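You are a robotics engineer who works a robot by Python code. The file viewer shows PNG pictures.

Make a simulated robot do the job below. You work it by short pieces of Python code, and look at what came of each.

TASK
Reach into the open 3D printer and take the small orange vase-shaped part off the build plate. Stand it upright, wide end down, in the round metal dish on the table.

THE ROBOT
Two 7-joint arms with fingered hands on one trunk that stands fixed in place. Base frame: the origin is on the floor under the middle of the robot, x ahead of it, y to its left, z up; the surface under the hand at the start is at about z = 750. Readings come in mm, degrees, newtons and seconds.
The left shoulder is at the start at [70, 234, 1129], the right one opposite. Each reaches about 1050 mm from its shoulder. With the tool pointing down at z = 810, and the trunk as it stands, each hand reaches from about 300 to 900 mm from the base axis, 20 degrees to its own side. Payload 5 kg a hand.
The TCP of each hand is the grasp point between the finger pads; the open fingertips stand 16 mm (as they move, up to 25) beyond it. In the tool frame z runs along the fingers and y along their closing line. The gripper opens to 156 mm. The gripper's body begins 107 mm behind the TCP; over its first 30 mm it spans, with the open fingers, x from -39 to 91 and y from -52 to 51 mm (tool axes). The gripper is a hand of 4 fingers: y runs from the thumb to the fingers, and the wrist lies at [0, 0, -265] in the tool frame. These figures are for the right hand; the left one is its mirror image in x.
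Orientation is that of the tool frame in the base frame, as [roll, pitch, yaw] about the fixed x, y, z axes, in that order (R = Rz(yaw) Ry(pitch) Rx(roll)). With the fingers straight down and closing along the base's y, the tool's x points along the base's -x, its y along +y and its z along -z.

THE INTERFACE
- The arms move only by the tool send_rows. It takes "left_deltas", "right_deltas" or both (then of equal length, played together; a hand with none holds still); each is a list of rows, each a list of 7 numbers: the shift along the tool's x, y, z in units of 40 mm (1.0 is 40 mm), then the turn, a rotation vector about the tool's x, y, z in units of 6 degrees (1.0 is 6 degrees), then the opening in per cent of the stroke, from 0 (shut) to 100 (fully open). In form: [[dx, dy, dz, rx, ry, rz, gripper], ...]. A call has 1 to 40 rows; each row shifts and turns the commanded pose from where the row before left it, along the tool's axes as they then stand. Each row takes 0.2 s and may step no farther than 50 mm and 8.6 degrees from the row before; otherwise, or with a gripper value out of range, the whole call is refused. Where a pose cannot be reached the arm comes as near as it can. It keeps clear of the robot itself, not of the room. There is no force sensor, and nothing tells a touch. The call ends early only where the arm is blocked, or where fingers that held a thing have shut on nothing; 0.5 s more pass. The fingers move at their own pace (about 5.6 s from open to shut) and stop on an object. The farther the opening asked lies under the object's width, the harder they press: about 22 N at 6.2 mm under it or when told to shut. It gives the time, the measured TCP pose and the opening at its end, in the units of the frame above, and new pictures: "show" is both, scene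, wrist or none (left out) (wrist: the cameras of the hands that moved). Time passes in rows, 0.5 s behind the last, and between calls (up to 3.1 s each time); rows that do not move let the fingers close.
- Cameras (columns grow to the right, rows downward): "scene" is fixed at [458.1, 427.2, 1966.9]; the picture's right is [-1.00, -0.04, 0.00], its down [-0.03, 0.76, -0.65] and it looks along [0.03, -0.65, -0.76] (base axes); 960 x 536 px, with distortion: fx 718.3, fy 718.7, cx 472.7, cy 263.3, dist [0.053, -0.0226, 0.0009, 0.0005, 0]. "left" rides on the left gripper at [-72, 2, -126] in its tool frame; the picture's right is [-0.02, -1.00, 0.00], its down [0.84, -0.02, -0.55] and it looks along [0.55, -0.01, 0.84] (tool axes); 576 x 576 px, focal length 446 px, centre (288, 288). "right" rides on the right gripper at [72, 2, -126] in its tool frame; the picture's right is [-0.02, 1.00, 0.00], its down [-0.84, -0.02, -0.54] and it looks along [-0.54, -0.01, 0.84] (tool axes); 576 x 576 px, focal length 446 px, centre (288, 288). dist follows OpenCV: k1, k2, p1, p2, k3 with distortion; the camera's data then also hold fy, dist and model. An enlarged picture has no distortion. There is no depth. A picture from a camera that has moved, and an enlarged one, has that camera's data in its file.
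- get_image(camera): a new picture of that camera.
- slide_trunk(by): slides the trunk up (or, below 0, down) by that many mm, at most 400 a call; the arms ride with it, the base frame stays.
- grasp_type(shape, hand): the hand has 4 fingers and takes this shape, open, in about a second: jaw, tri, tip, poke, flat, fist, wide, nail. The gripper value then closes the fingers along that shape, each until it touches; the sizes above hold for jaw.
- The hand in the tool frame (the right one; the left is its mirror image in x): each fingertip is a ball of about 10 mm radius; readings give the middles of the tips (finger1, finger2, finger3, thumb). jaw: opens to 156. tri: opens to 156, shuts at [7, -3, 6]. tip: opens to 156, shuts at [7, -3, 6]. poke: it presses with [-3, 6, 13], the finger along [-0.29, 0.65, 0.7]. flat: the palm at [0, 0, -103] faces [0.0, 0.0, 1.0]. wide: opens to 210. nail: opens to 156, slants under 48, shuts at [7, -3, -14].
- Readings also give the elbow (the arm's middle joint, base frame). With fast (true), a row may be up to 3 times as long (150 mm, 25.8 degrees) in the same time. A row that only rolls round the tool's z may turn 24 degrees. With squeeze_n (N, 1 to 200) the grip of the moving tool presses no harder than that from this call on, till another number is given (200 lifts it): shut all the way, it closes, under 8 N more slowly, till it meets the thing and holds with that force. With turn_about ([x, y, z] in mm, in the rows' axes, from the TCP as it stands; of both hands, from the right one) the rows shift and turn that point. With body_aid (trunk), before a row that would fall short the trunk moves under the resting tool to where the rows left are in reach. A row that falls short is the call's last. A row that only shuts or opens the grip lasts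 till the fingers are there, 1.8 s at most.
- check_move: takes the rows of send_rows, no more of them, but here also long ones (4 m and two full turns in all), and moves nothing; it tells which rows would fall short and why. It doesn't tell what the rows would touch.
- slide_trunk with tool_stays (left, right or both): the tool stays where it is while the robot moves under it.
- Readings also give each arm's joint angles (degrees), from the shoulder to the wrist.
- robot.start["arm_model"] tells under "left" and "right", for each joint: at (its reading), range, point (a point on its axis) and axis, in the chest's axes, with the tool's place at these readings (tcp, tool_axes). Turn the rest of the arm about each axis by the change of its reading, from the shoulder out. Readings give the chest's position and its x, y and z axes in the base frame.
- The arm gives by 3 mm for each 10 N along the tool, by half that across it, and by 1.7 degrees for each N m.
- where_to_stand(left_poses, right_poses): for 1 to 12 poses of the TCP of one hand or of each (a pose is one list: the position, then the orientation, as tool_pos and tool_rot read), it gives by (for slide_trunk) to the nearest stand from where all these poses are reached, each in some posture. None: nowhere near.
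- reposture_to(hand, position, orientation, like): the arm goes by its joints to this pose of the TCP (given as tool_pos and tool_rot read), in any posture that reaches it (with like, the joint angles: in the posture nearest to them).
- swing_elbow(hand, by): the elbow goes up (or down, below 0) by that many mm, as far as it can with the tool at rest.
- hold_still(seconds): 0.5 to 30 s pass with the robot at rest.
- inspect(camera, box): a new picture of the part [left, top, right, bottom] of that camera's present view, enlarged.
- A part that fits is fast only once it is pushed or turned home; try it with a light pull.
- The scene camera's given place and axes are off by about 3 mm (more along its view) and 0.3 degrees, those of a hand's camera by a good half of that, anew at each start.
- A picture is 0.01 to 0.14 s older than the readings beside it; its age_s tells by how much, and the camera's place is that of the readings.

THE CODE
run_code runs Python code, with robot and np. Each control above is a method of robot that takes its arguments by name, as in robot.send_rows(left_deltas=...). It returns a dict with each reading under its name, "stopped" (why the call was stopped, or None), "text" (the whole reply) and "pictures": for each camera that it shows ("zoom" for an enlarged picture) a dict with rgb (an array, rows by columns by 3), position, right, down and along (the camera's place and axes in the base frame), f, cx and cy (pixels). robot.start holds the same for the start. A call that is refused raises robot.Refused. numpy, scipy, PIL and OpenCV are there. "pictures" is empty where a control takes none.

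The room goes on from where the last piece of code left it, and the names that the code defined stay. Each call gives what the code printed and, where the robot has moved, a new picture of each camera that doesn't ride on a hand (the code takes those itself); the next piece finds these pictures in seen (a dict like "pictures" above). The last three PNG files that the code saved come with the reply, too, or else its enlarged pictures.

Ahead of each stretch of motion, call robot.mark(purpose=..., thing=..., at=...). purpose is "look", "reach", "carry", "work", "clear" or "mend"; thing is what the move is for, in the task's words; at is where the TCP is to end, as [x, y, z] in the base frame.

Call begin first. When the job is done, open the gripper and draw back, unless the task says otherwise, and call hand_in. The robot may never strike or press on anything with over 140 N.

Request:
begin()

```text
The code runs in /workdir/runs/start0.
time: 0.0
left_tool_pos: [614.7, -38.1, 1135.7]
left_tool_rot: [180.0, 0.0, 180.0]
left_opening: 155.7
left_shape: jaw
left_fingertips: [[-22.1, 87.6, 6.1], [21.8, 87.8, 5.7], [22.5, -87.4, 6.0], [-21.8, -88.3, 6.4]]
left_joint angles: [105.9, 14.1, -75.8, 62.7, -83.9, 112.9, -38.2]
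left_elbow: [405.7, 288.7, 1228.8]
right_tool_pos: [490.9, -554.3, 1134.0]
right_tool_rot: [-180.0, 0.0, 179.9]
right_opening: 156.2
right_shape: jaw
right_fingertips: [[21.7, 87.3, 6.7], [-22.4, 86.9, 5.8], [-21.9, -87.6, 5.7], [21.7, -87.1, 6.1]]
right_joint angles: [7.8, 115.0, 3.5, 82.2, -66.3, 104.2, 84.2]
right_elbow: [82.1, -551.3, 1283.5]
trunk travel left (down, up): [-515.0, 425.0]
chest position: [-0.5, -0.7, 1128.7]
chest axes: [[1.0, 0.0002, -0.0002], [-0.0002, 1.0, 0.0002], [0.0002, -0.0002, 1.0]]
at 0 s; pictures: scene
```

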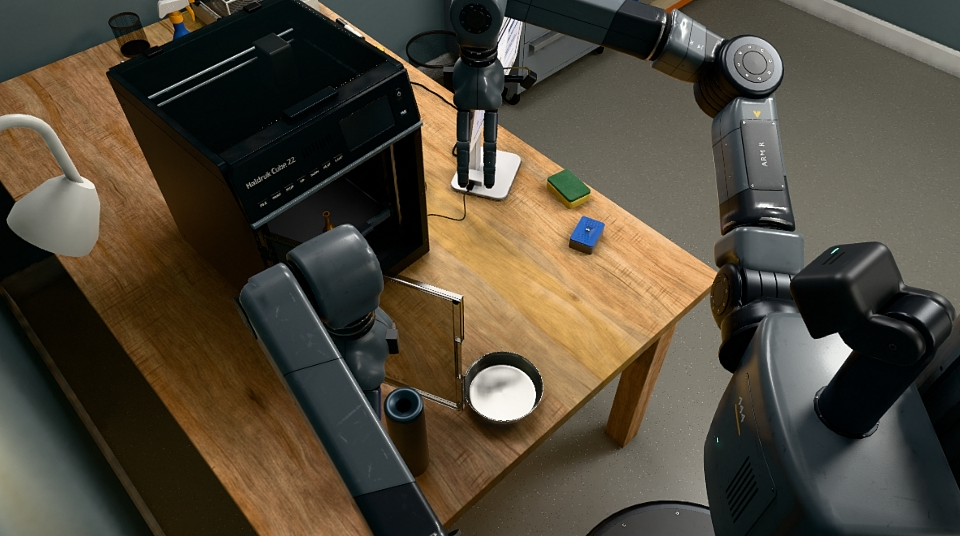

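```python
from PIL import Image
import json
print(robot.start.keys())
print(robot.start['arm_model'])
def save(p,name,scale=1):
    im=Image.fromarray(np.asarray(p['rgb']).astype(np.uint8))
    if scale!=1: im=im.resize((int(im.width*scale),int(im.height*scale)),Image.LANCZOS)
    im.save(name)
z=robot.inspect(camera='scene',box=[230,120,470,320]); Z1=z['pictures']['zoom']
print({k:v for k,v in Z1.items() if k!='rgb'},Z1['rgb'].shape)
save(Z1,'z1.png')
L0=robot.get_image(camera='left')['pictures']['left']; save(L0,'l0.png')
R0=robot.get_image(camera='right')['pictures']['right']; save(R0,'r0.png')
S0=robot.start['pictures']['scene']
for p in (S0,L0,R0): print({k:v for k,v in p.items() if k!='rgb'})
```

```text
dict_keys(['stopped', 'text', 'time', 'left_tool_pos', 'left_tool_rot', 'left_opening', 'left_shape', 'left_fingertips', 'left_joint angles', 'left_elbow', 'right_tool_pos', 'right_tool_rot', 'right_opening', 'right_shape', 'right_fingertips', 'right_joint angles', 'right_elbow', 'trunk travel left (down, up)', 'chest position', 'chest axes', 'pictures', 'arm_model'])
{'left': {'at': [105.89, 14.1, -75.75, 62.67, -83.9, 112.95, -38.21], 'range': [[-66.0, 170.0], [-23.0, 147.0], [-147.0, 147.0], [2.0, 144.0], [-164.0, 164.0], [-115.0, 115.0], [-172.0, 172.0]], 'point': [[69.8, 157.2, 0.1], [69.8, 233.8, 0.0], [168.2, 259.5, 28.0], [402.8, 288.6, 103.3], [504.7, 212.1, 159.2], [615.3, -37.7, 271.3], [615.3, -37.7, 216.3]], 'axis': [[0.0, -1.0, 0.0002], [-0.2739, 0.0002, 0.9618], [-0.9328, -0.2438, -0.2656], [0.3232, -0.2389, -0.9157], [-0.5701, 0.7231, -0.3899], [0.7854, 0.619, -0.0003], [0.0003, 0.0002, 1.0]], 'slides': [False, False, False, False, False, False, False], 'tcp': [615.2, -37.7, 6.7], 'tool_axes': [[-1.0, -0.0007, 0.0003], [-0.0007, 1.0, -0.0002], [-0.0003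, -0.0002, -1.0]]}, 'right': {'at': [7.82, 115.02, 3.5, 82.22, -66.32, 104.21, 84.24], 'range': [[-66.0, 170.0], [-23.0, 147.0], [-147.0, 147.0], [2.0, 144.0], [-164.0, 164.0], [-115.0, 115.0], [-172.0, 172.0]], 'point': [[69.8, -156.7, 0.1], [69.8, -233.3, 0.1], [63.8, -328.8, 44.3], [81.8, -550.9, 153.7], [206.0, -593.6, 199.8], [489.9, -554.0, 270.4], [490.0, -554.0, 215.4]], 'axis': [[0.0, -1.0, 0.0002], [-0.9907, 0.0, -0.1362], [-0.0576, -0.906, 0.4193], [-0.1836, 0.4224, 0.8876], [0.9645, -0.0971, 0.2458], [0.1002, 0.995, -0.0003], [0.0002, -0.0003, -1.0]], 'slides': [False, False, False, False, False, False, False], 'tcp': [490.0, -554.1, 5.7], 'tool_axes': [[-1.0, -0.0002, -0.0002], [-0.0002, 1.0, -0.0003], [0.0002, -0.0003, -1.0]]}}
{'position': array([ 458.1,  427.2, 1966.9]), 'right': array([-0.9991, -0.0432,  0.    ]), 'down': array([-0.0329,  0.7615, -0.6473]), 'along': array([ 0.028 , -0.6467, -0.7622]), 'f': 1934.3, 'cx': 808.5, 'cy': 384.9, 'age_s': 0.056} (538, 960, 3)
{'position': array([ 458.1,  427.2, 1966.9]), 'right': array([-0.9991, -0.0432,  0.    ]), 'down': array([-0.0329,  0.7615, -0.6473]), 'along': array([ 0.028 , -0.6467, -0.7622]), 'f': 718.3, 'cx': 472.7, 'cy': 263.3, 'fy': 718.7, 'dist': array([ 0.053 , -0.0226,  0.0009,  0.0005,  0.    ]), 'model': 'radial', 'age_s': 0.056}
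{'position': array([ 687.2,  -34.9, 1260.8]), 'right': array([ 2.600e-02, -9.997e-01,  7.000e-04]), 'down': array([-0.8375, -0.0215,  0.5461]), 'along': array([-0.5458, -0.0149, -0.8377]), 'f': 445.8, 'cx': 288.0, 'cy': 288.0, 'age_s': 0.046}
{'position': array([ 418.5, -551.3, 1260.5]), 'right': array([2.410e-02, 9.997e-01, 8.000e-04]), 'down': array([ 0.8379, -0.0207,  0.5455]), 'along': array([ 0.5453, -0.0126, -0.8381]), 'f': 445.8, 'cx': 288.0, 'cy': 288.0, 'age_s': 0.02}
at 0 s; pictures: z1.png, l0.png, r0.png
```

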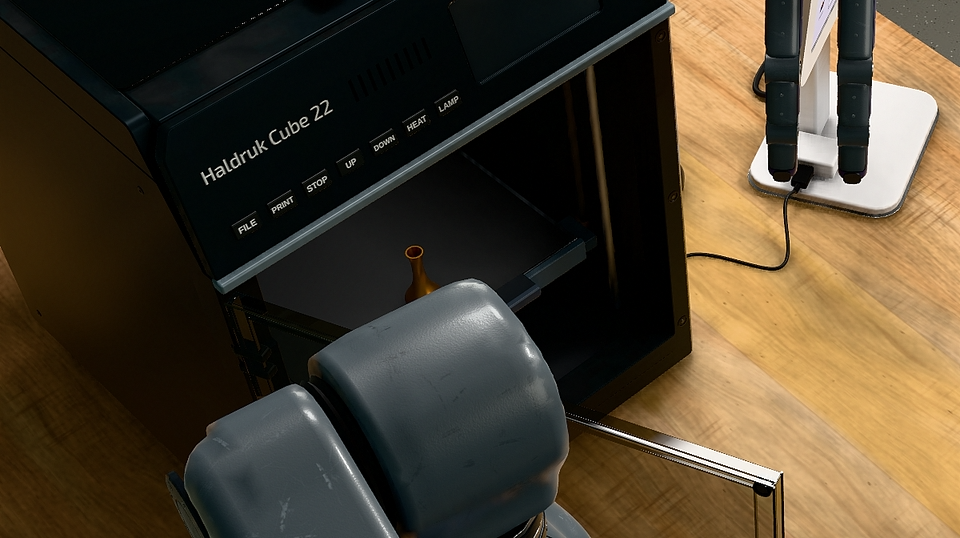

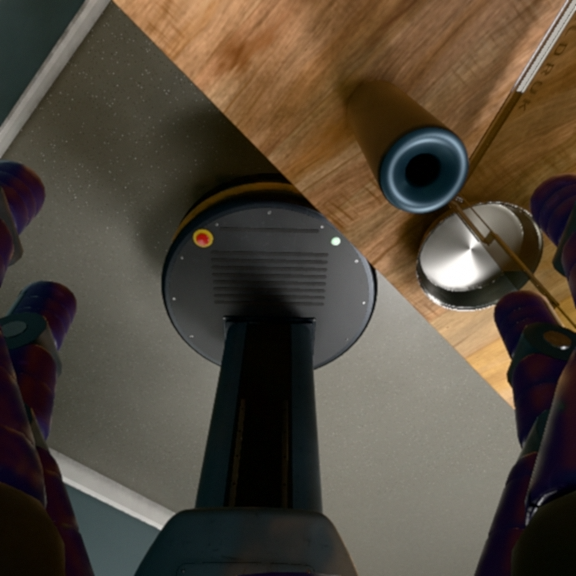

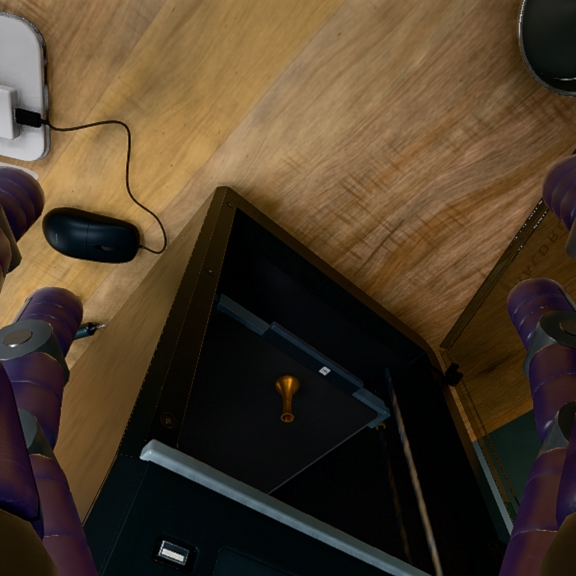

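```python
import cv2
def gam(p,g=0.5):
    q=dict(p); q['rgb']=(255*(np.asarray(p['rgb'])/255.)**g).astype(np.uint8); return q
ZR=robot.inspect(camera='right',box=[240,350,336,446])['pictures']['zoom']; save(gam(ZR,0.6),'a.png')
ZS=robot.inspect(camera='scene',box=[250,180,410,270])['pictures']['zoom']; save(gam(ZS,0.6),'b.png')
ZR2=robot.inspect(camera='right',box=[110,160,526,576])['pictures']['zoom']; save(gam(ZR2,0.5),'c.png',1.8)
for p in (ZR,ZS,ZR2): print({k:v for k,v in p.items() if k!='rgb'},p['rgb'].shape)
```

```text
{'position': array([ 418.5, -551.3, 1260.5]), 'right': array([2.410e-02, 9.997e-01, 8.000e-04]), 'down': array([ 0.8379, -0.0207,  0.5455]), 'along': array([ 0.5453, -0.0126, -0.8381]), 'f': 2674.5, 'cx': 288.0, 'cy': -372.0, 'age_s': 0.02} (576, 576, 3)
{'position': array([ 458.1,  427.2, 1966.9]), 'right': array([-0.9991, -0.0432,  0.    ]), 'down': array([-0.0329,  0.7615, -0.6473]), 'along': array([ 0.028 , -0.6467, -0.7622]), 'f': 4295.2, 'cx': 1330.1, 'cy': 497.3, 'age_s': 0.056} (538, 960, 3)
{'position': array([ 418.5, -551.3, 1260.5]), 'right': array([2.410e-02, 9.997e-01, 8.000e-04]), 'down': array([ 0.8379, -0.0207,  0.5455]), 'along': array([ 0.5453, -0.0126, -0.8381]), 'f': 617.2, 'cx': 246.5, 'cy': 177.2, 'age_s': 0.02} (576, 576, 3)
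at 0 s; pictures: a.png, b.png, c.png
```

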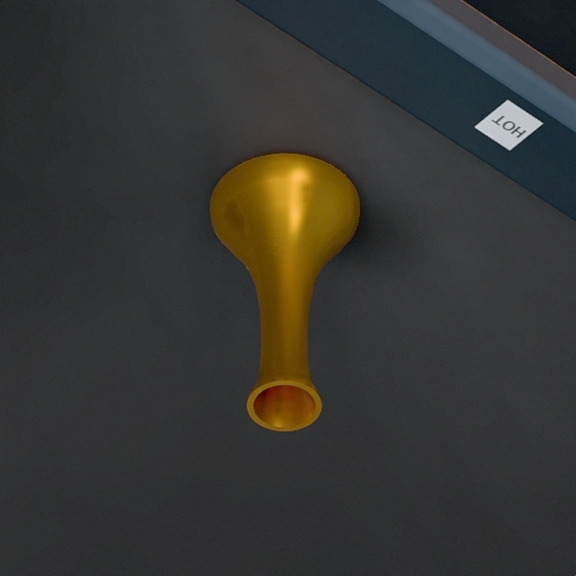

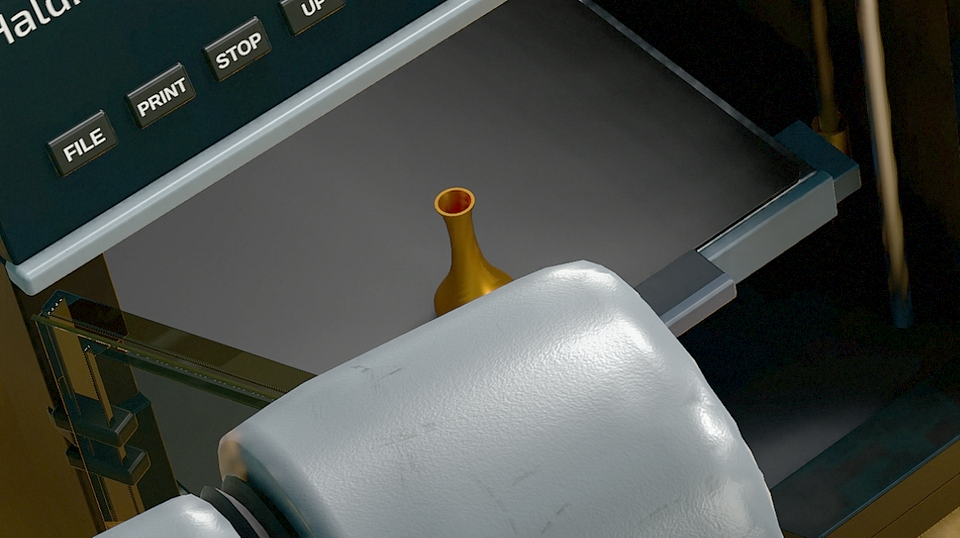

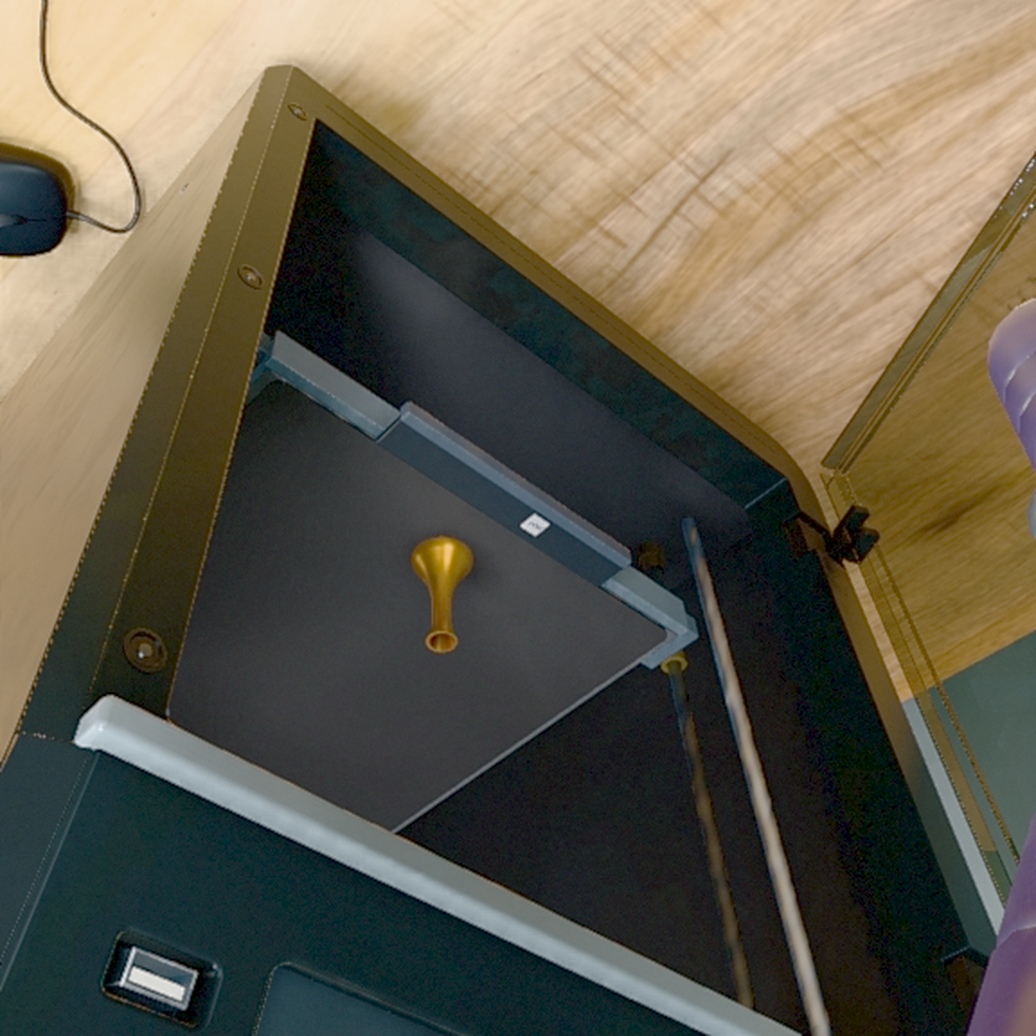

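```python
np.set_printoptions(precision=1,suppress=True)
def ray(p,u,v):
    if 'dist' in p:
        K=np.array([[p['f'],0,p['cx']],[0,p['fy'],p['cy']],[0,0,1]])
        x,y=cv2.undistortPoints(np.array([[[u,v]]],float),K,np.array(p['dist'])).ravel()
    else:
        x,y=(u-p['cx'])/p['f'],(v-p['cy'])/p['f']
    d=np.array(p['along'])+x*np.array(p['right'])+y*np.array(p['down'])
    return np.array(p['position'],float),d/np.linalg.norm(d)
def tri(*rs):
    A=np.zeros((3,3));b=np.zeros(3)
    for o,d in rs:
        M=np.eye(3)-np.outer(d,d);A+=M;b+=M@o
    x=np.linalg.solve(A,b)
    return x,[round(float(np.linalg.norm(np.cross(x-o,d))),1) for o,d in rs]
def onz(r,z):
    o,d=r; return o+d*(z-o[2])/d[2]
def proj(p,X):
    X=np.atleast_2d(X)-p['position']
    c=np.stack([X@p['right'],X@p['down'],X@p['along']],1)
    if 'dist' in p:
        K=np.array([[p['f'],0,p['cx']],[0,p['fy'],p['cy']],[0,0,1]])
        return cv2.projectPoints(c,np.zeros(3),np.zeros(3),K,np.array(p['dist']))[0].reshape(-1,2)
    return np.stack([p['cx']+p['f']*c[:,0]/c[:,2],p['cy']+p['f']*c[:,1]/c[:,2]],1)
print('vase top',tri(ray(ZR,284.5,405.5),ray(ZS,454.5,201.5)))
c=lambda u,v: ray(ZR2,u/1.8,v/1.8)
print('plate corner right',tri(c(272,372),ray(ZS,812,174)))
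print('tab corner right',tri(c(377,440),ray(ZS,697,251)))
print('tab front',tri(c(403,413),ray(ZS,733,283)))
print('bar right end',tri(c(92,722),ray(Z1,672,8)))
print('bottom right corner',tri(c(290,67),ray(Z1,692,352)))
print('screw low',tri(c(297,111),ray(Z1,683,321)))
print('screw mid',tri(c(250,276),ray(Z1,673,197)))
print('screw top',tri(c(145,650),ray(Z1,661,36)))
ZD=robot.inspect(camera='scene',box=[350,260,590,490])['pictures']['zoom']; save(gam(ZD,0.7),'a.png')
ZL=robot.inspect(camera='left',box=[330,60,576,330])['pictures']['zoom']; save(gam(ZL,0.7),'b.png',1.6)
save(gam(Z1,0.45),'c.png',1.3)
for p in (ZD,ZL): print({k:v for k,v in p.items() if k!='rgb'},p['rgb'].shape)
```

```text
vase top (array([ 792.8, -561.1,  938.8]), [0.6, 0.6])
plate corner right (array([ 685.9, -628.7,  888.1]), [0.7, 0.7])
tab corner right (array([ 720.5, -587.1,  891.1]), [0.6, 0.6])
tab front (array([ 707.1, -575.2,  889. ]), [0.1, 0.1])
bar right end (array([ 597.3, -622.7, 1124.2]), [0.3, 0.3])
bottom right corner (array([ 600.7, -627. ,  761.8]), [0.3, 0.3])
screw low (array([ 604.5, -619.3,  807.8]), [0.5, 0.5])
screw mid (array([ 605.3, -619.7,  946.1]), [0.6, 0.6])
screw top (array([ 605.6, -619.7, 1100.8]), [0.5, 0.5])
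{'position': array([ 458.1,  427.2, 1966.9]), 'right': array([-1., -0.,  0.]), 'down': array([-0. ,  0.8, -0.6]), 'along': array([ 0. , -0.6, -0.8]), 'f': 1689.2, 'cx': 486.3, 'cy': 7.7, 'age_s': 0.056} (538, 960, 3)
{'position': array([ 687.2,  -34.9, 1260.8]), 'right': array([ 0., -1.,  0.]), 'down': array([-0.8, -0. ,  0.5]), 'along': array([-0.5, -0. , -0.8]), 'f': 950.9, 'cx': -38.4, 'cy': 486.4, 'age_s': 0.046} (576, 576, 3)
at 0 s; pictures: a.png, b.png, c.png
```

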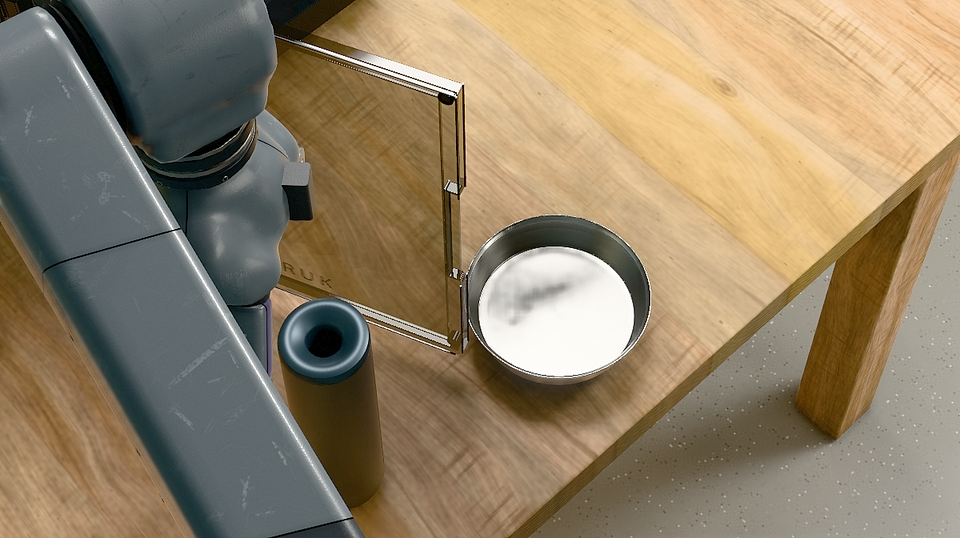

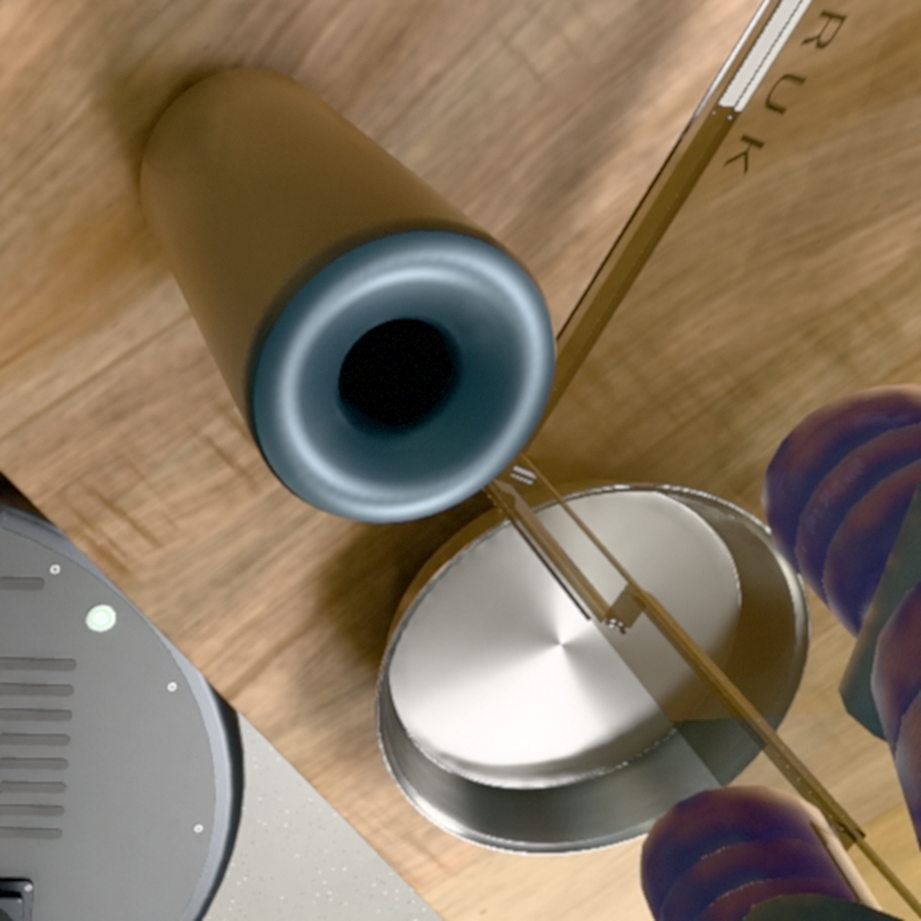

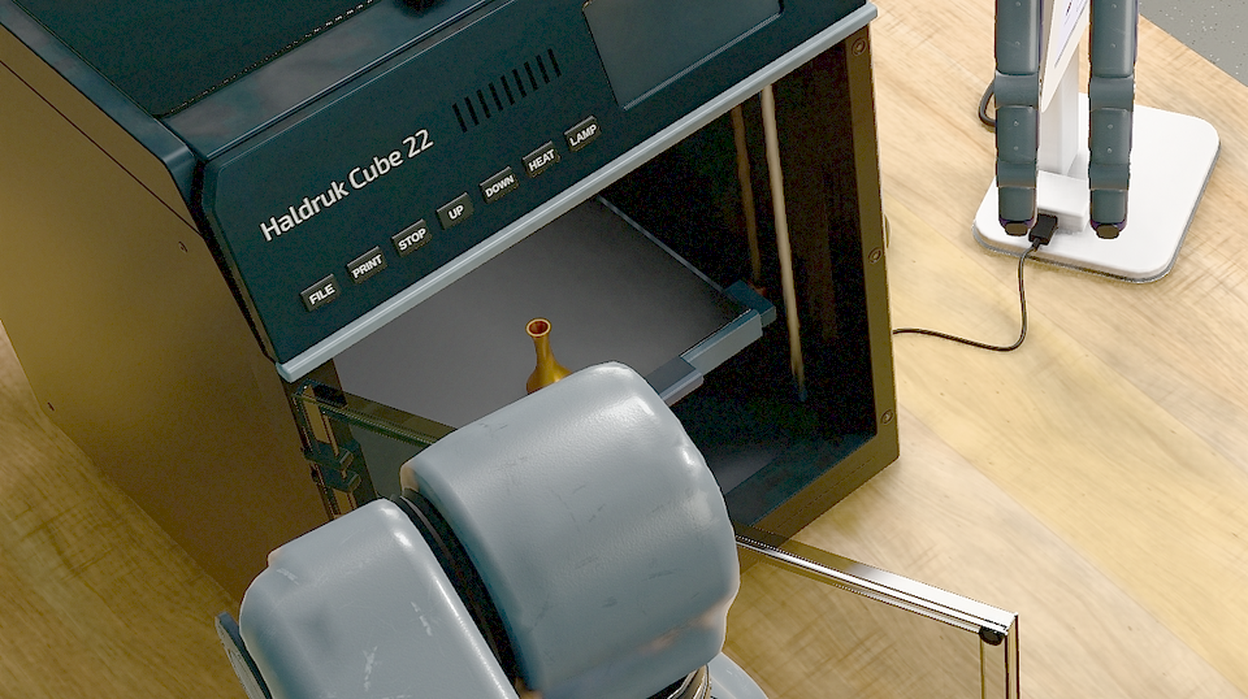

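```python
from scipy.optimize import least_squares
b=lambda u,v: ray(ZL,u/1.6,v/1.6)
print('dish floor centre',tri(b(560,644),ray(ZD,556,311)))
print('tall vase top',tri(b(402,376),ray(ZD,324,338)))
print('door bottom free corner',tri(b(505,470),ray(ZD,458,350)), onz(ray(ZD,458,350),780))
print('door top free', [onz(ray(ZD,463,86),z) for z in (1100,1115,1125)])
print('door top hinge', [onz(ray(Z1,235,300),z) for z in (1100,1115,1125)])
print('bar left end', onz(ray(Z1,220,286),1124))
print('door bottom hinge',[onz(c(826,466),z) for z in (770,780,790)])
print('opening bottom right',[onz(c(316,120),z) for z in (780,790,800)])
print('opening bottom left',[onz(c(785,477),z) for z in (780,790,800)])
print('plate front left',onz(c(668,630),890),onz(c(602,585),890), 'left edge',onz(c(398,832),890))
# dish rim fit
rimS=[(468,300),(560,215),(651,297),(560,378),(490,240),(625,238),(628,351),(492,354)]
rimL=[(377,715),(540,853),(809,630),(650,485),(420,815),(440,570),(760,525)]
rimR=[(519,20),(530,66),(560,92)]
def res(q):
    out=[]
    for u,v in rimS: out.append(np.linalg.norm(onz(ray(ZD,u,v),q[2])[:2]-q[:2])-q[3])
    for u,v in rimL: out.append(np.linalg.norm(onz(b(u,v),q[2])[:2]-q[:2])-q[3])
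    for u,v in rimR: out.append(np.linalg.norm(onz(ray(R0,u,v),q[2])[:2]-q[:2])-q[3])
    return out
r=least_squares(res,[430,-280,790,75]);print('rim',r.x,np.array(r.fun))
flS=[(479,310),(556,247),(634,312),(556,376)]
flL=[(389,680),(530,786),(741,600),(650,492),(440,762),(690,720)]
def res(q):
    out=[]
    for u,v in flS: out.append(np.linalg.norm(onz(ray(ZD,u,v),q[2])[:2]-q[:2])-q[3])
    for u,v in flL: out.append(np.linalg.norm(onz(b(u,v),q[2])[:2]-q[:2])-q[3])
    return out
r=least_squares(res,[430,-280,760,65]);print('floor',r.x,np.array(r.fun))
# vase overlay
V=np.array([792.8,-561.1])
def circ(cx,cy,z,r,n=60):
    t=np.linspace(0,2*np.pi,n); return np.stack([cx+r*np.cos(t),cy+r*np.sin(t),np.full(n,z)],1)
def overlay(p,curves,name,scale=1,g=0.6):
    im=cv2.resize(gam(p,g)['rgb'],None,fx=scale,fy=scale,interpolation=cv2.INTER_CUBIC)
    for k,C in enumerate(curves):
        uv=proj(p,C)*scale
        cv2.polylines(im,[np.round(uv*16).astype(np.int32)],False,[(255,0,0),(0,255,0),(0,200,255),(255,0,255)][k%4],1,cv2.LINE_AA,4)
    Image.fromarray(im).save(name)
cs=[circ(*V,938.8,7),circ(*V,890,11),circ(*V,900,14.7)]
overlay(ZR,cs,'a.png',1.6);overlay(ZS,cs,'b.png',1.3)
```

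```text
dish floor centre (array([ 432.2, -268.3,  771.8]), [0.7, 0.7])
tall vase top (array([ 591. , -130.3,  962.7]), [0.2, 0.2])
door bottom free corner (array([ 507.5, -221.3,  793.1]), [2.3, 2.3]) [ 508.7 -226.   780. ]
door top free [array([ 502.2, -241.2, 1100. ]), array([ 501.4, -229.6, 1115. ]), array([ 500.9, -221.9, 1125. ])]
door top hinge [array([ 842.8, -361.2, 1100. ]), array([ 836.2, -347.5, 1115. ]), array([ 831.7, -338.4, 1125. ])]
bar left end [ 843.8 -350.3 1124. ]
door bottom hinge [array([ 844.2, -340.7,  770. ]), array([ 835.5, -345. ,  780. ]), array([ 826.9, -349.3,  790. ])]
opening bottom right [array([ 620. , -614.9,  780. ]), array([ 615.8, -613.5,  790. ]), array([ 611.6, -612.2,  800. ])]
opening bottom left [array([ 843.2, -367. ,  780. ]), array([ 834.3, -370.9,  790. ]), array([ 825.5, -374.7,  800. ])]
plate front left [ 842.8 -452.1  890. ] [ 811.  -485.9  890. ] left edge [1007.1 -591.3  890. ]
rim [ 430.1 -270.3  796.5   73.9] [-1.1  0.6 -1.3  0.1  0.7  1.8 -1.4  1.9 -0.1 -0.7 -0.8 -0.2  1.   0.6
 -1.   1.6 -1.3 -0.3]
floor [ 432.  -269.   773.1   61.3] [ 0.8 -1.7  1.4 -2.7  1.8 -0.9  0.1  0.4  0.1  0.7]
at 0 s; pictures: a.png, b.png
```

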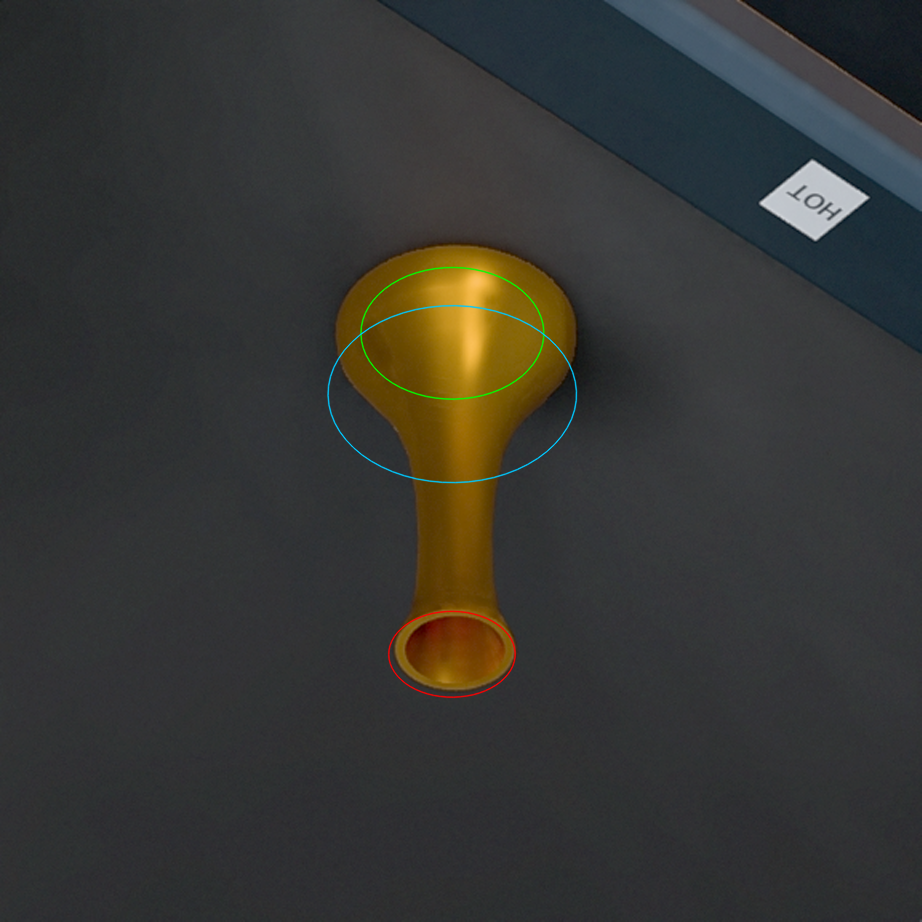

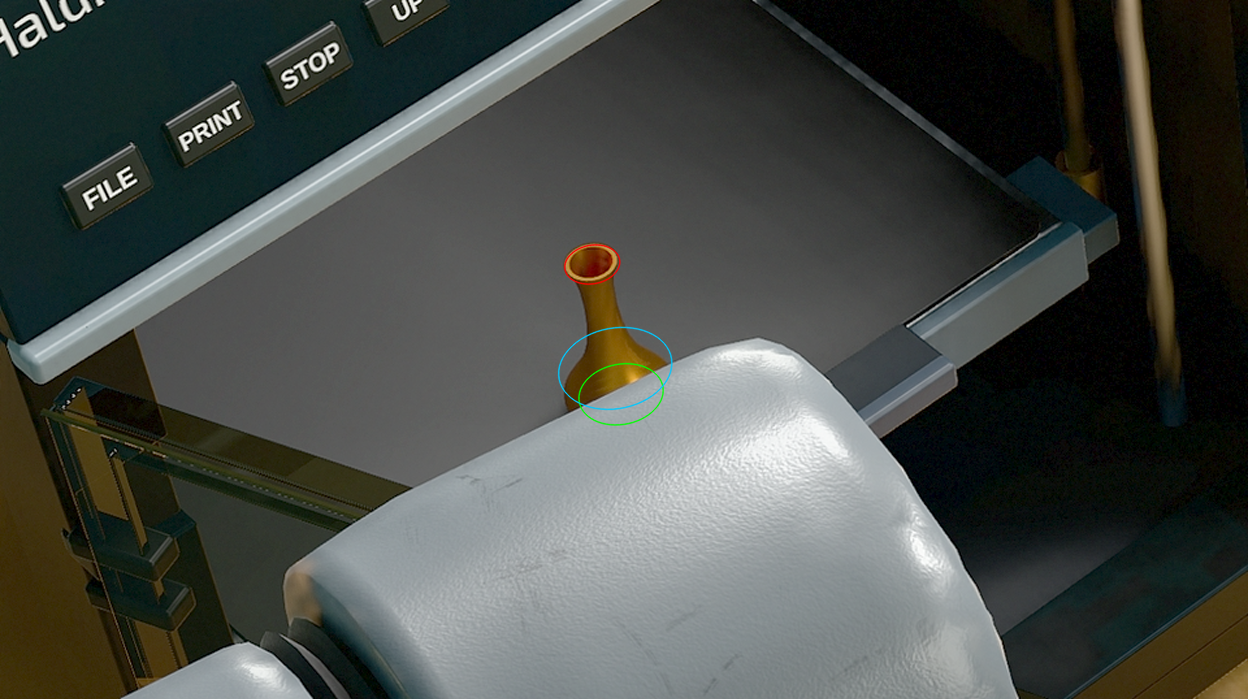

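```python
from scipy.spatial.transform import Rotation as Rot, Slerp
def pose(r,h='right'):
    return np.array(r[h+'_tool_pos'],float),Rot.from_euler('xyz',r[h+'_tool_rot'],degrees=True).as_matrix()
def ori(yaw,th):
    y,t=np.radians([yaw,th]); h=np.array([np.cos(y),np.sin(y),0]); up=np.array([0,0,1.])
    z=np.cos(t)*h-np.sin(t)*up; x=-np.sin(t)*h-np.cos(t)*up
    return np.stack([x,np.cross(z,x),z],1)
PIN=np.array([22,0,6.])
def rows_from(p,R,poses,grips):
    rows=[]
    for (q,Q),g in zip(poses,grips):
        rows.append([*(R.T@(q-p)/40),*(Rot.from_matrix(R.T@Q).as_rotvec(degrees=True)/6),float(g)]); p,R=q,Q
    return [[float(v) for v in r] for r in rows]
def ease(n):
    t=np.arange(1,n+1)/n; return t*t*(3-2*t)
def line(p,R,q,Q,n):
    sl=Slerp([0,1],Rot.from_matrix([R,Q]))
    return [(p+(q-p)*s,sl(min(s,1)).as_matrix()) for s in ease(n)]
p0,Rr0=pose(robot.start)
YAW,TH=-30,35
RG=ori(YAW,TH); H=np.array([np.cos(np.radians(YAW)),np.sin(np.radians(YAW)),0])
P=np.array([792.8,-561.1,927])
pre=P-110*H+[0,0,10]-RG@PIN; g=P-RG@PIN
for yawD in (20,40,60,80):
    RD=ori(yawD,TH)
    way=[(pre,RG),(g,RG),(g-150*H+[0,0,15],RG),(np.array([431,-270,870])-RD@PIN,RD),(np.array([431,-270,805])-RD@PIN,RD)]
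    r=robot.check_move(right_deltas=rows_from(p0,Rr0,way,[30]*5)); print(yawD,r['text'])
print(r.keys())
ZH=robot.inspect(camera='scene',box=[400,0,580,210])['pictures']['zoom']; save(gam(ZH,0.6),'a.png',1.3)
ZD2=robot.inspect(camera='scene',box=[425,345,585,435])['pictures']['zoom']; save(gam(ZD2,0.8),'b.png',1.3)
# table height by warping scene and hand pictures on a plane
def warp(p,z,xr,yr,st=1.0):
    X,Y=np.meshgrid(np.arange(*xr,st),np.arange(*yr,st))
    uv=proj(p,np.stack([X.ravel(),Y.ravel(),np.full(X.size,z,float)],1)).astype(np.float32)-0.5
    return cv2.remap(np.asarray(p['rgb']),uv[:,0].reshape(X.shape),uv[:,1].reshape(X.shape),cv2.INTER_LINEAR)
def hp(a):
    a=cv2.cvtColor(a,cv2.COLOR_RGB2GRAY).astype(np.float32); a=cv2.GaussianBlur(a,(0,0),1.2)-cv2.GaussianBlur(a,(0,0),6); return (a-a.mean())/a.std()
print([(z,round(float((hp(warp(ZD,z,(420,560),(-600,-520)))*hp(warp(R0,z,(420,560),(-600,-520)))).mean()),2)) for z in range(740,770,2)])
for n,uv in dict(blue=(587,240),sponge=(568,192),stand=(487,180)).items(): print(n,onz(ray(S0,*uv),755))
```

```text
20 right hand would fall short: row 4, 5 (row 4: joint 4 at its end (1 is at the shoulder); short by 115.0 mm and 17.0 degrees; the last pose is in reach with the trunk moved by 50.0 mm; with body_aid the robot looks for a place from which the rows are in reach)
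right fingertips at the last pose, as now bent (base frame): [[400.0, -188.0, 805.0], [424.0, -180.0, 842.0], [483.0, -343.0, 842.0], [460.0, -352.0, 805.0]]
40 every row is in reach
right fingertips at the last pose, as now bent (base frame): [[374.0, -204.0, 805.0], [393.0, -187.0, 841.0], [505.0, -320.0, 841.0], [486.0, -337.0, 805.0]]
60 every row is in reach
right fingertips at the last pose, as now bent (base frame): [[354.0, -227.0, 805.0], [367.0, -205.0, 841.0], [518.0, -292.0, 841.0], [505.0, -313.0, 805.0]]
80 every row is in reach
right fingertips at the last pose, as now bent (base frame): [[344.0, -255.0, 805.0], [348.0, -230.0, 841.0], [520.0, -260.0, 841.0], [515.0, -285.0, 805.0]]
dict_keys(['stopped', 'text', 'every row is in reach', 'right fingertips at the last pose, as now bent (base frame)', 'pictures'])
[(740, -0.01), (742, 0.01), (744, -0.03), (746, -0.07), (748, -0.08), (750, 0.0), (752, 0.22), (754, 0.47), (756, 0.56), (758, 0.33), (760, 0.05), (762, -0.09), (764, -0.1), (766, -0.07), (768, -0.03)]
blue [ 246.1 -681.7  755. ]
sponge [ 282.6 -836.5  755. ]
stand [ 479.2 -870.4  755. ]
at 0 s; pictures: scene, a.png, b.png
```

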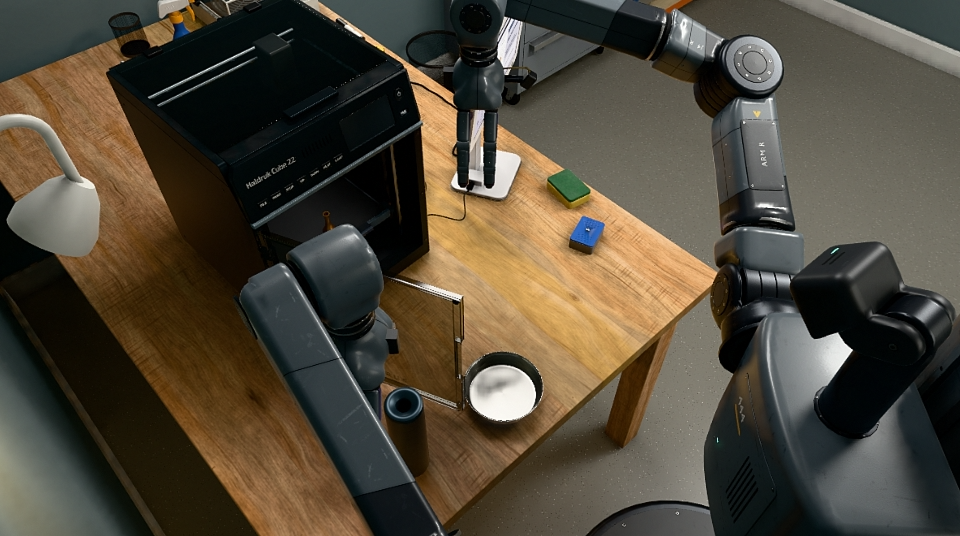

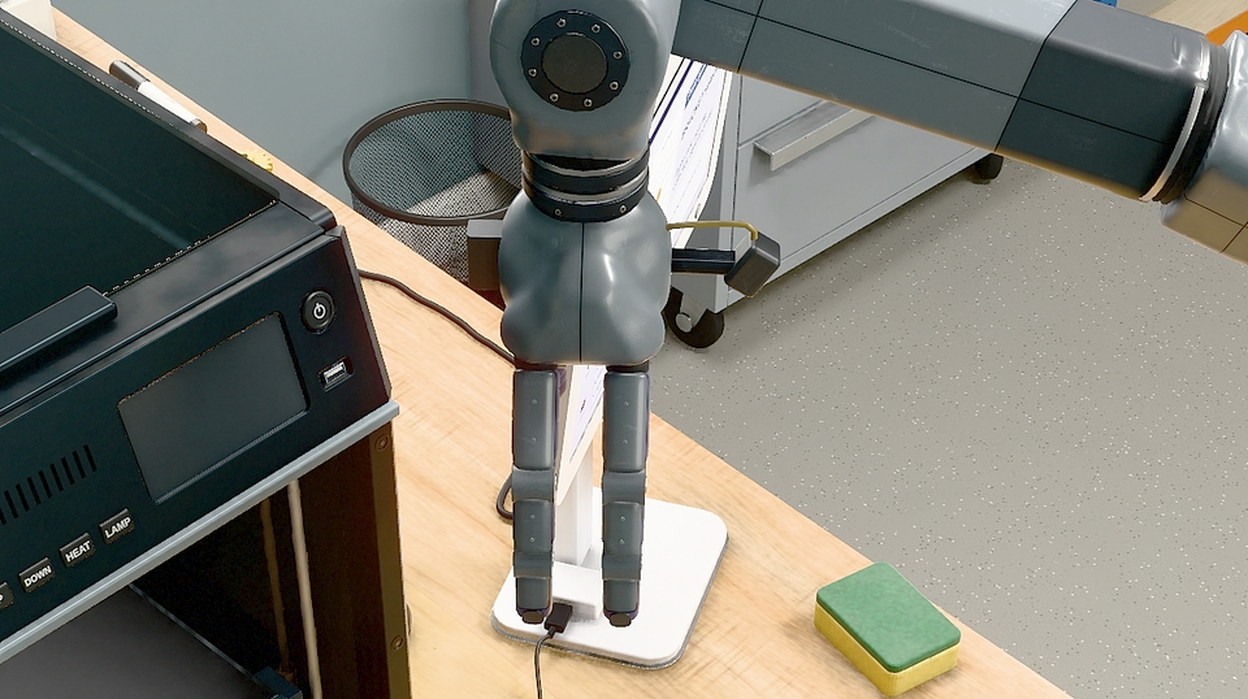

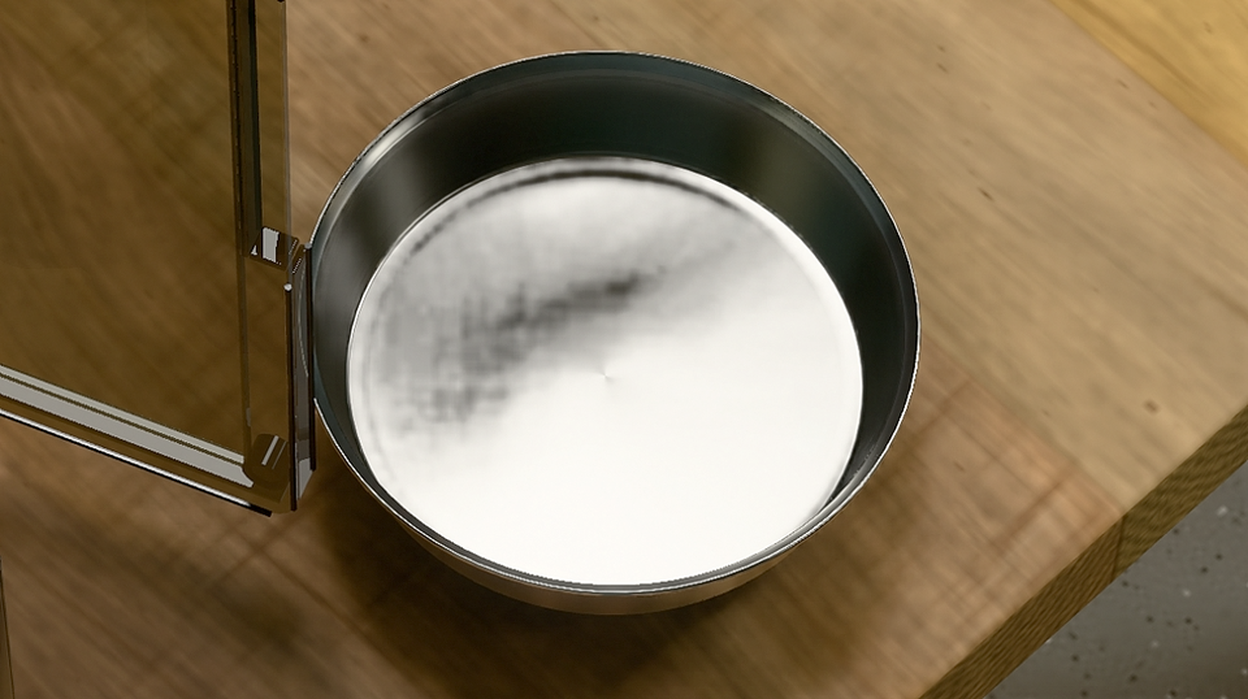

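```python
O=np.array([725,-492,0.]); N=np.array([0.748,-0.664,0]); U=np.array([0.664,0.748,0])
DH=np.array([835,-345,0.]); DF=np.array([498,-221,0.])
def boxd(q,lo,hi):
    return np.linalg.norm(np.maximum(0,np.maximum(np.array(lo)-q,q-np.array(hi))))
def clear(X):
    q=np.array([(X-O)@N,(X-O)@U,X[2]])
    d={}
    d['lintel']=boxd(q,[-14,-190,1110],[400,190,1260])
    d['rwall']=boxd(q,[-4,-190,750],[400,-160,1260]); d['lwall']=boxd(q,[-25,160,750],[400,190,1260])
    d['plate']=boxd(q,[40,-135,865],[330,135,891]); d['sill']=boxd(q,[-4,-190,750],[400,190,795])
    e=(DF-DH)/np.linalg.norm(DF-DH); m=np.array([-e[1],e[0],0])
    d['door']=boxd(np.array([(X-DH)@e,(X-DH)@m,X[2]]),[0,-30,775],[np.linalg.norm(DF-DH),6,1125])
    d['table']=X[2]-755
    d['rim']=np.hypot(np.hypot(X[0]-431,X[1]+272)-74,max(0,X[2]-797))
    return d
def spheres(p,R,op):
    w=op/2+10; s=[]
    for sx in (22,-22):
        for sy in (1,-1):
            s+=[([sx,sy*w,10],10),([sx,sy*(w+12),-25],13),([sx,sy*(w*0.5+38),-60],14),([sx,sy*32,-110],22)]
    s+=[([0,0,-140],52),([76,0,-130],20),([0,0,-200],38),([0,0,-265],65)]
    return [(p+R@np.array(c_),r) for c_,r in s]
def report(poses,ops):
    m={}
    for i,((p,R),op) in enumerate(zip(poses,ops)):
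        for X,r in spheres(p,R,op):
            for k,v in clear(X).items():
                if k not in m or v-r<m[k][0]: m[k]=(round(float(v-r)),i)
    print(m)
path=line(p0,Rr0,pre,RG,21)
report(path,[max(40,156-5*i) for i in range(21)])
rows=rows_from(p0,Rr0,path,[26]*21); a=np.array(rows)
print(np.linalg.norm(a[:,:3],axis=1).max()*40,np.linalg.norm(a[:,3:6],axis=1).max()*6, pre)
print(robot.check_move(right_deltas=rows)['text'])
report(line(pre,RG,g,RG,8)+[(g+[0,0,12],RG)],[40]*9)
```

```text
{'lintel': (9, 8), 'rwall': (3, 10), 'lwall': (125, 19), 'plate': (49, 20), 'sill': (130, 20), 'door': (92, 20), 'table': (170, 20), 'rim': (205, 20)}
19.969676153284297 4.42809139417823 [ 704.2 -510.   958.5]
every row is in reach
right fingertips at the last pose, as now bent (base frame): [[740.0, -430.0, 937.0], [762.0, -443.0, 973.0], [675.0, -594.0, 973.0], [653.0, -581.0, 937.0]]
{'lintel': (17, 8), 'rwall': (63, 2), 'lwall': (107, 8), 'plate': (24, 7), 'sill': (120, 7), 'door': (93, 0), 'table': (160, 7), 'rim': (208, 0)}
at 0 s; pictures: scene
```

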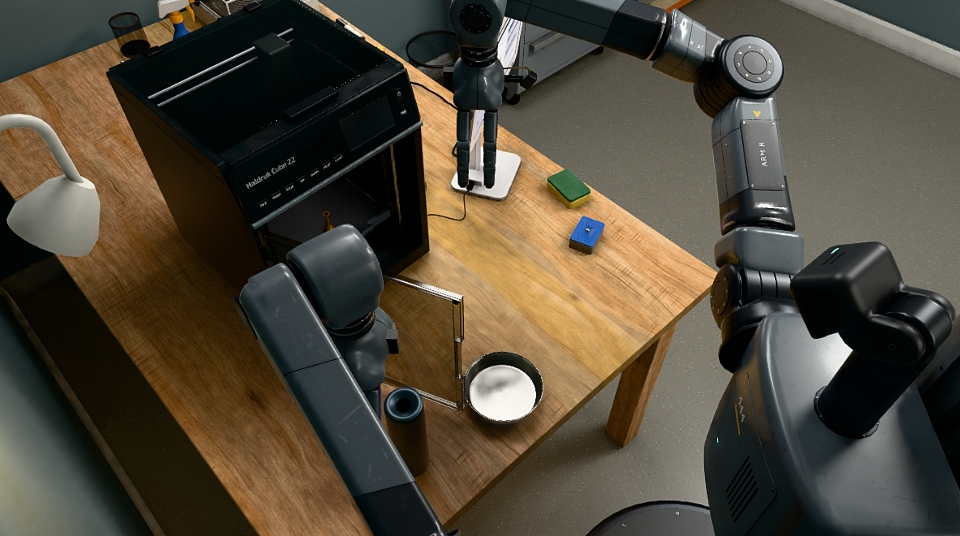

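```python
from math import comb
def bez(ps,R,Q,n,rs=None):
    sl=Slerp([0,1],Rot.from_matrix([R,Q])); k=len(ps)-1; out=[]
    for s in ease(n):
        out.append((sum(comb(k,i)*s**i*(1-s)**(k-i)*np.array(ps[i],float) for i in range(k+1)),sl(float(np.clip(rs(s) if rs else s,0,1))).as_matrix()))
    return out
def minclear(poses,ops):
    return min(v-r for (p,R),op in zip(poses,ops) for X,r in spheres(p,R,op) for v in clear(X).values())
TH=30; RG=ori(YAW,TH)
pre=P-90*H+[0,0,8]-RG@PIN; g=P-RG@PIN
path=bez([p0,pre-190*H+[0,0,20],pre],Rr0,RG,22)
ops=[max(40,156-5*i) for i in range(22)]
report(path,ops); report(line(pre,RG,g,RG,8)+[(g+[0,0,12],RG)],[40]*9)
rows=rows_from(p0,Rr0,path,[26]*22)
ck=robot.check_move(right_deltas=rows); print(ck['text'])
if minclear(path,ops)>30 and 'every row is in reach' in ck['text']:
    robot.mark(purpose='reach',thing='small orange vase-shaped part',at=[float(v) for v in pre])
    r=robot.send_rows(right_deltas=rows,show='wrist'); print(r['text'])
    R1=r['pictures']['right']; save(gam(R1,0.6),'a.png',1.6)
```

```text
{'lintel': (53, 5), 'rwall': (53, 14), 'lwall': (123, 18), 'plate': (37, 21), 'sill': (128, 20), 'door': (93, 21), 'table': (168, 20), 'rim': (202, 18)}
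{'lintel': (27, 8), 'rwall': (63, 0), 'lwall': (108, 8), 'plate': (24, 6), 'sill': (120, 6), 'door': (94, 0), 'table': (160, 6), 'rim': (208, 0)}
every row is in reach
right fingertips at the last pose, as now bent (base frame): [[757.0, -440.0, 935.0], [776.0, -451.0, 973.0], [690.0, -602.0, 973.0], [671.0, -591.0, 935.0]]
time: 4.9
left_tool_pos: [614.8, -38.3, 1135.6]
left_tool_rot: [180.0, 0.0, 180.0]
left_opening: 155.7
left_shape: jaw
left_fingertips: [[-22.1, 87.6, 6.1], [21.8, 87.8, 5.7], [22.5, -87.4, 6.0], [-21.8, -88.3, 6.4]]
left_joint angles: [105.9, 14.1, -75.8, 62.6, -83.9, 112.9, -38.2]
left_elbow: [405.7, 288.7, 1228.8]
right_tool_pos: [718.6, -519.3, 956.2]
right_tool_rot: [-179.9, 59.8, 150.3]
right_opening: 41.3
right_shape: jaw
right_fingertips: [[22.1, 29.8, 6.2], [-22.4, 29.6, 5.6], [-21.6, -30.0, 5.7], [21.8, -29.5, 5.6]]
right_joint angles: [20.8, 77.1, -13.0, 108.9, -147.4, 64.8, 147.9]
right_elbow: [131.0, -575.4, 1062.1]
right joints allow a turn about the tool's z of: [50.0, -320.0]
trunk travel left (down, up): [-515.0, 425.0]
chest position: [-0.6, -0.6, 1128.7]
chest axes: [[1.0, 0.0, -0.0001], [0.0, 1.0, 0.0002], [0.0001, -0.0002, 1.0]]
at 5 s; pictures: scene, a.png
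```

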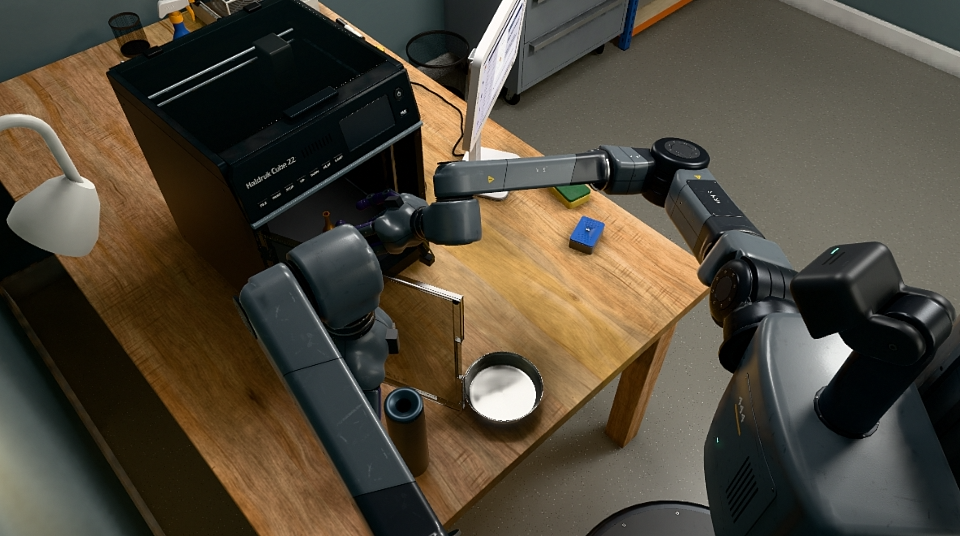

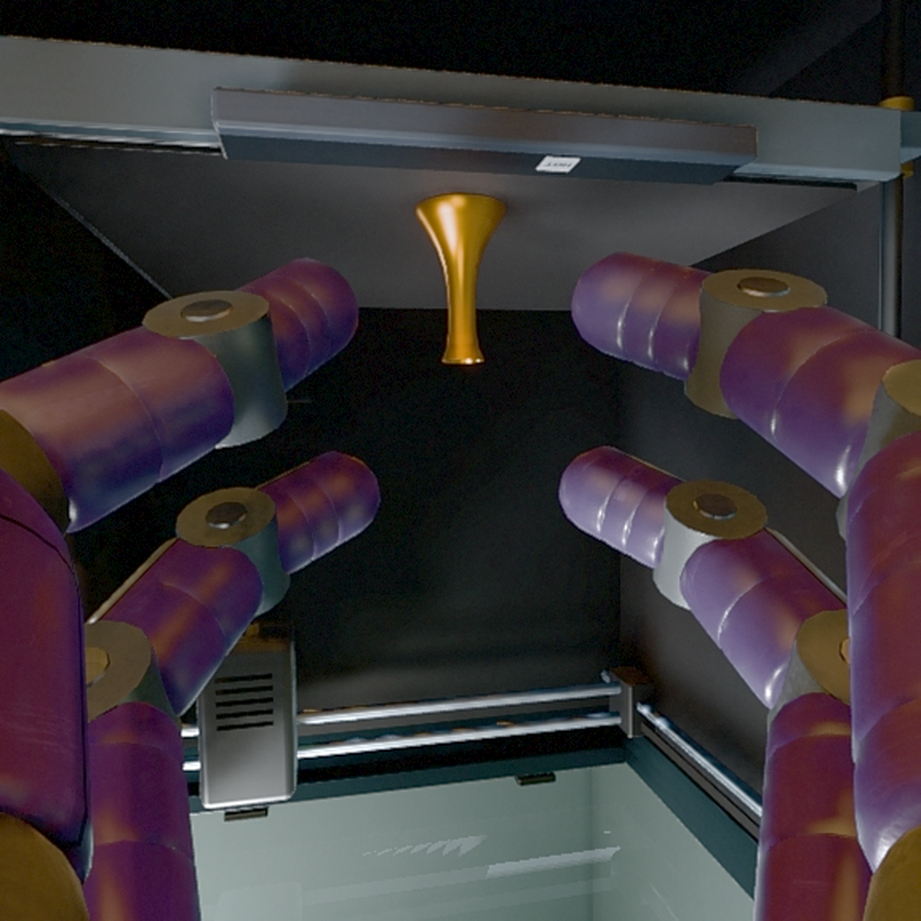

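```python
r1=r; p1,Rr1=pose(r1)
ZA=robot.inspect(camera='right',box=[228,112,352,236])['pictures']['zoom']; save(gam(ZA,0.7),'a.png',1.6)
ZB=robot.inspect(camera='right',box=[140,100,440,400])['pictures']['zoom']
def ball(X,cam,rad=10):
    t=np.linspace(0,2*np.pi,50); d=X-cam['position']; d/=np.linalg.norm(d); a=np.cross(d,[0,0,1]); a/=np.linalg.norm(a); b_=np.cross(d,a)
    return X+rad*(np.outer(np.cos(t),a)+np.outer(np.sin(t),b_))
tips=[p1+Rr1@np.array(t) for t in r1['right_fingertips']]
overlay(ZB,[ball(t,ZB) for t in tips]+[circ(*V,938.8,6.7),circ(*V,890,14.5)],'b.png',1.6)
ZC=robot.inspect(camera='scene',box=[290,165,450,255])['pictures']['zoom']
overlay(ZC,[ball(t,ZC) for t in tips],'c.png',1.3,0.5)
print(pre,p1,ZA['position'])
```

```text
[ 719.9 -519.   957.1] [ 718.6 -519.3  956.2] [ 593.5 -446.4  956.4]
at 5 s; pictures: a.png, b.png, c.png
```

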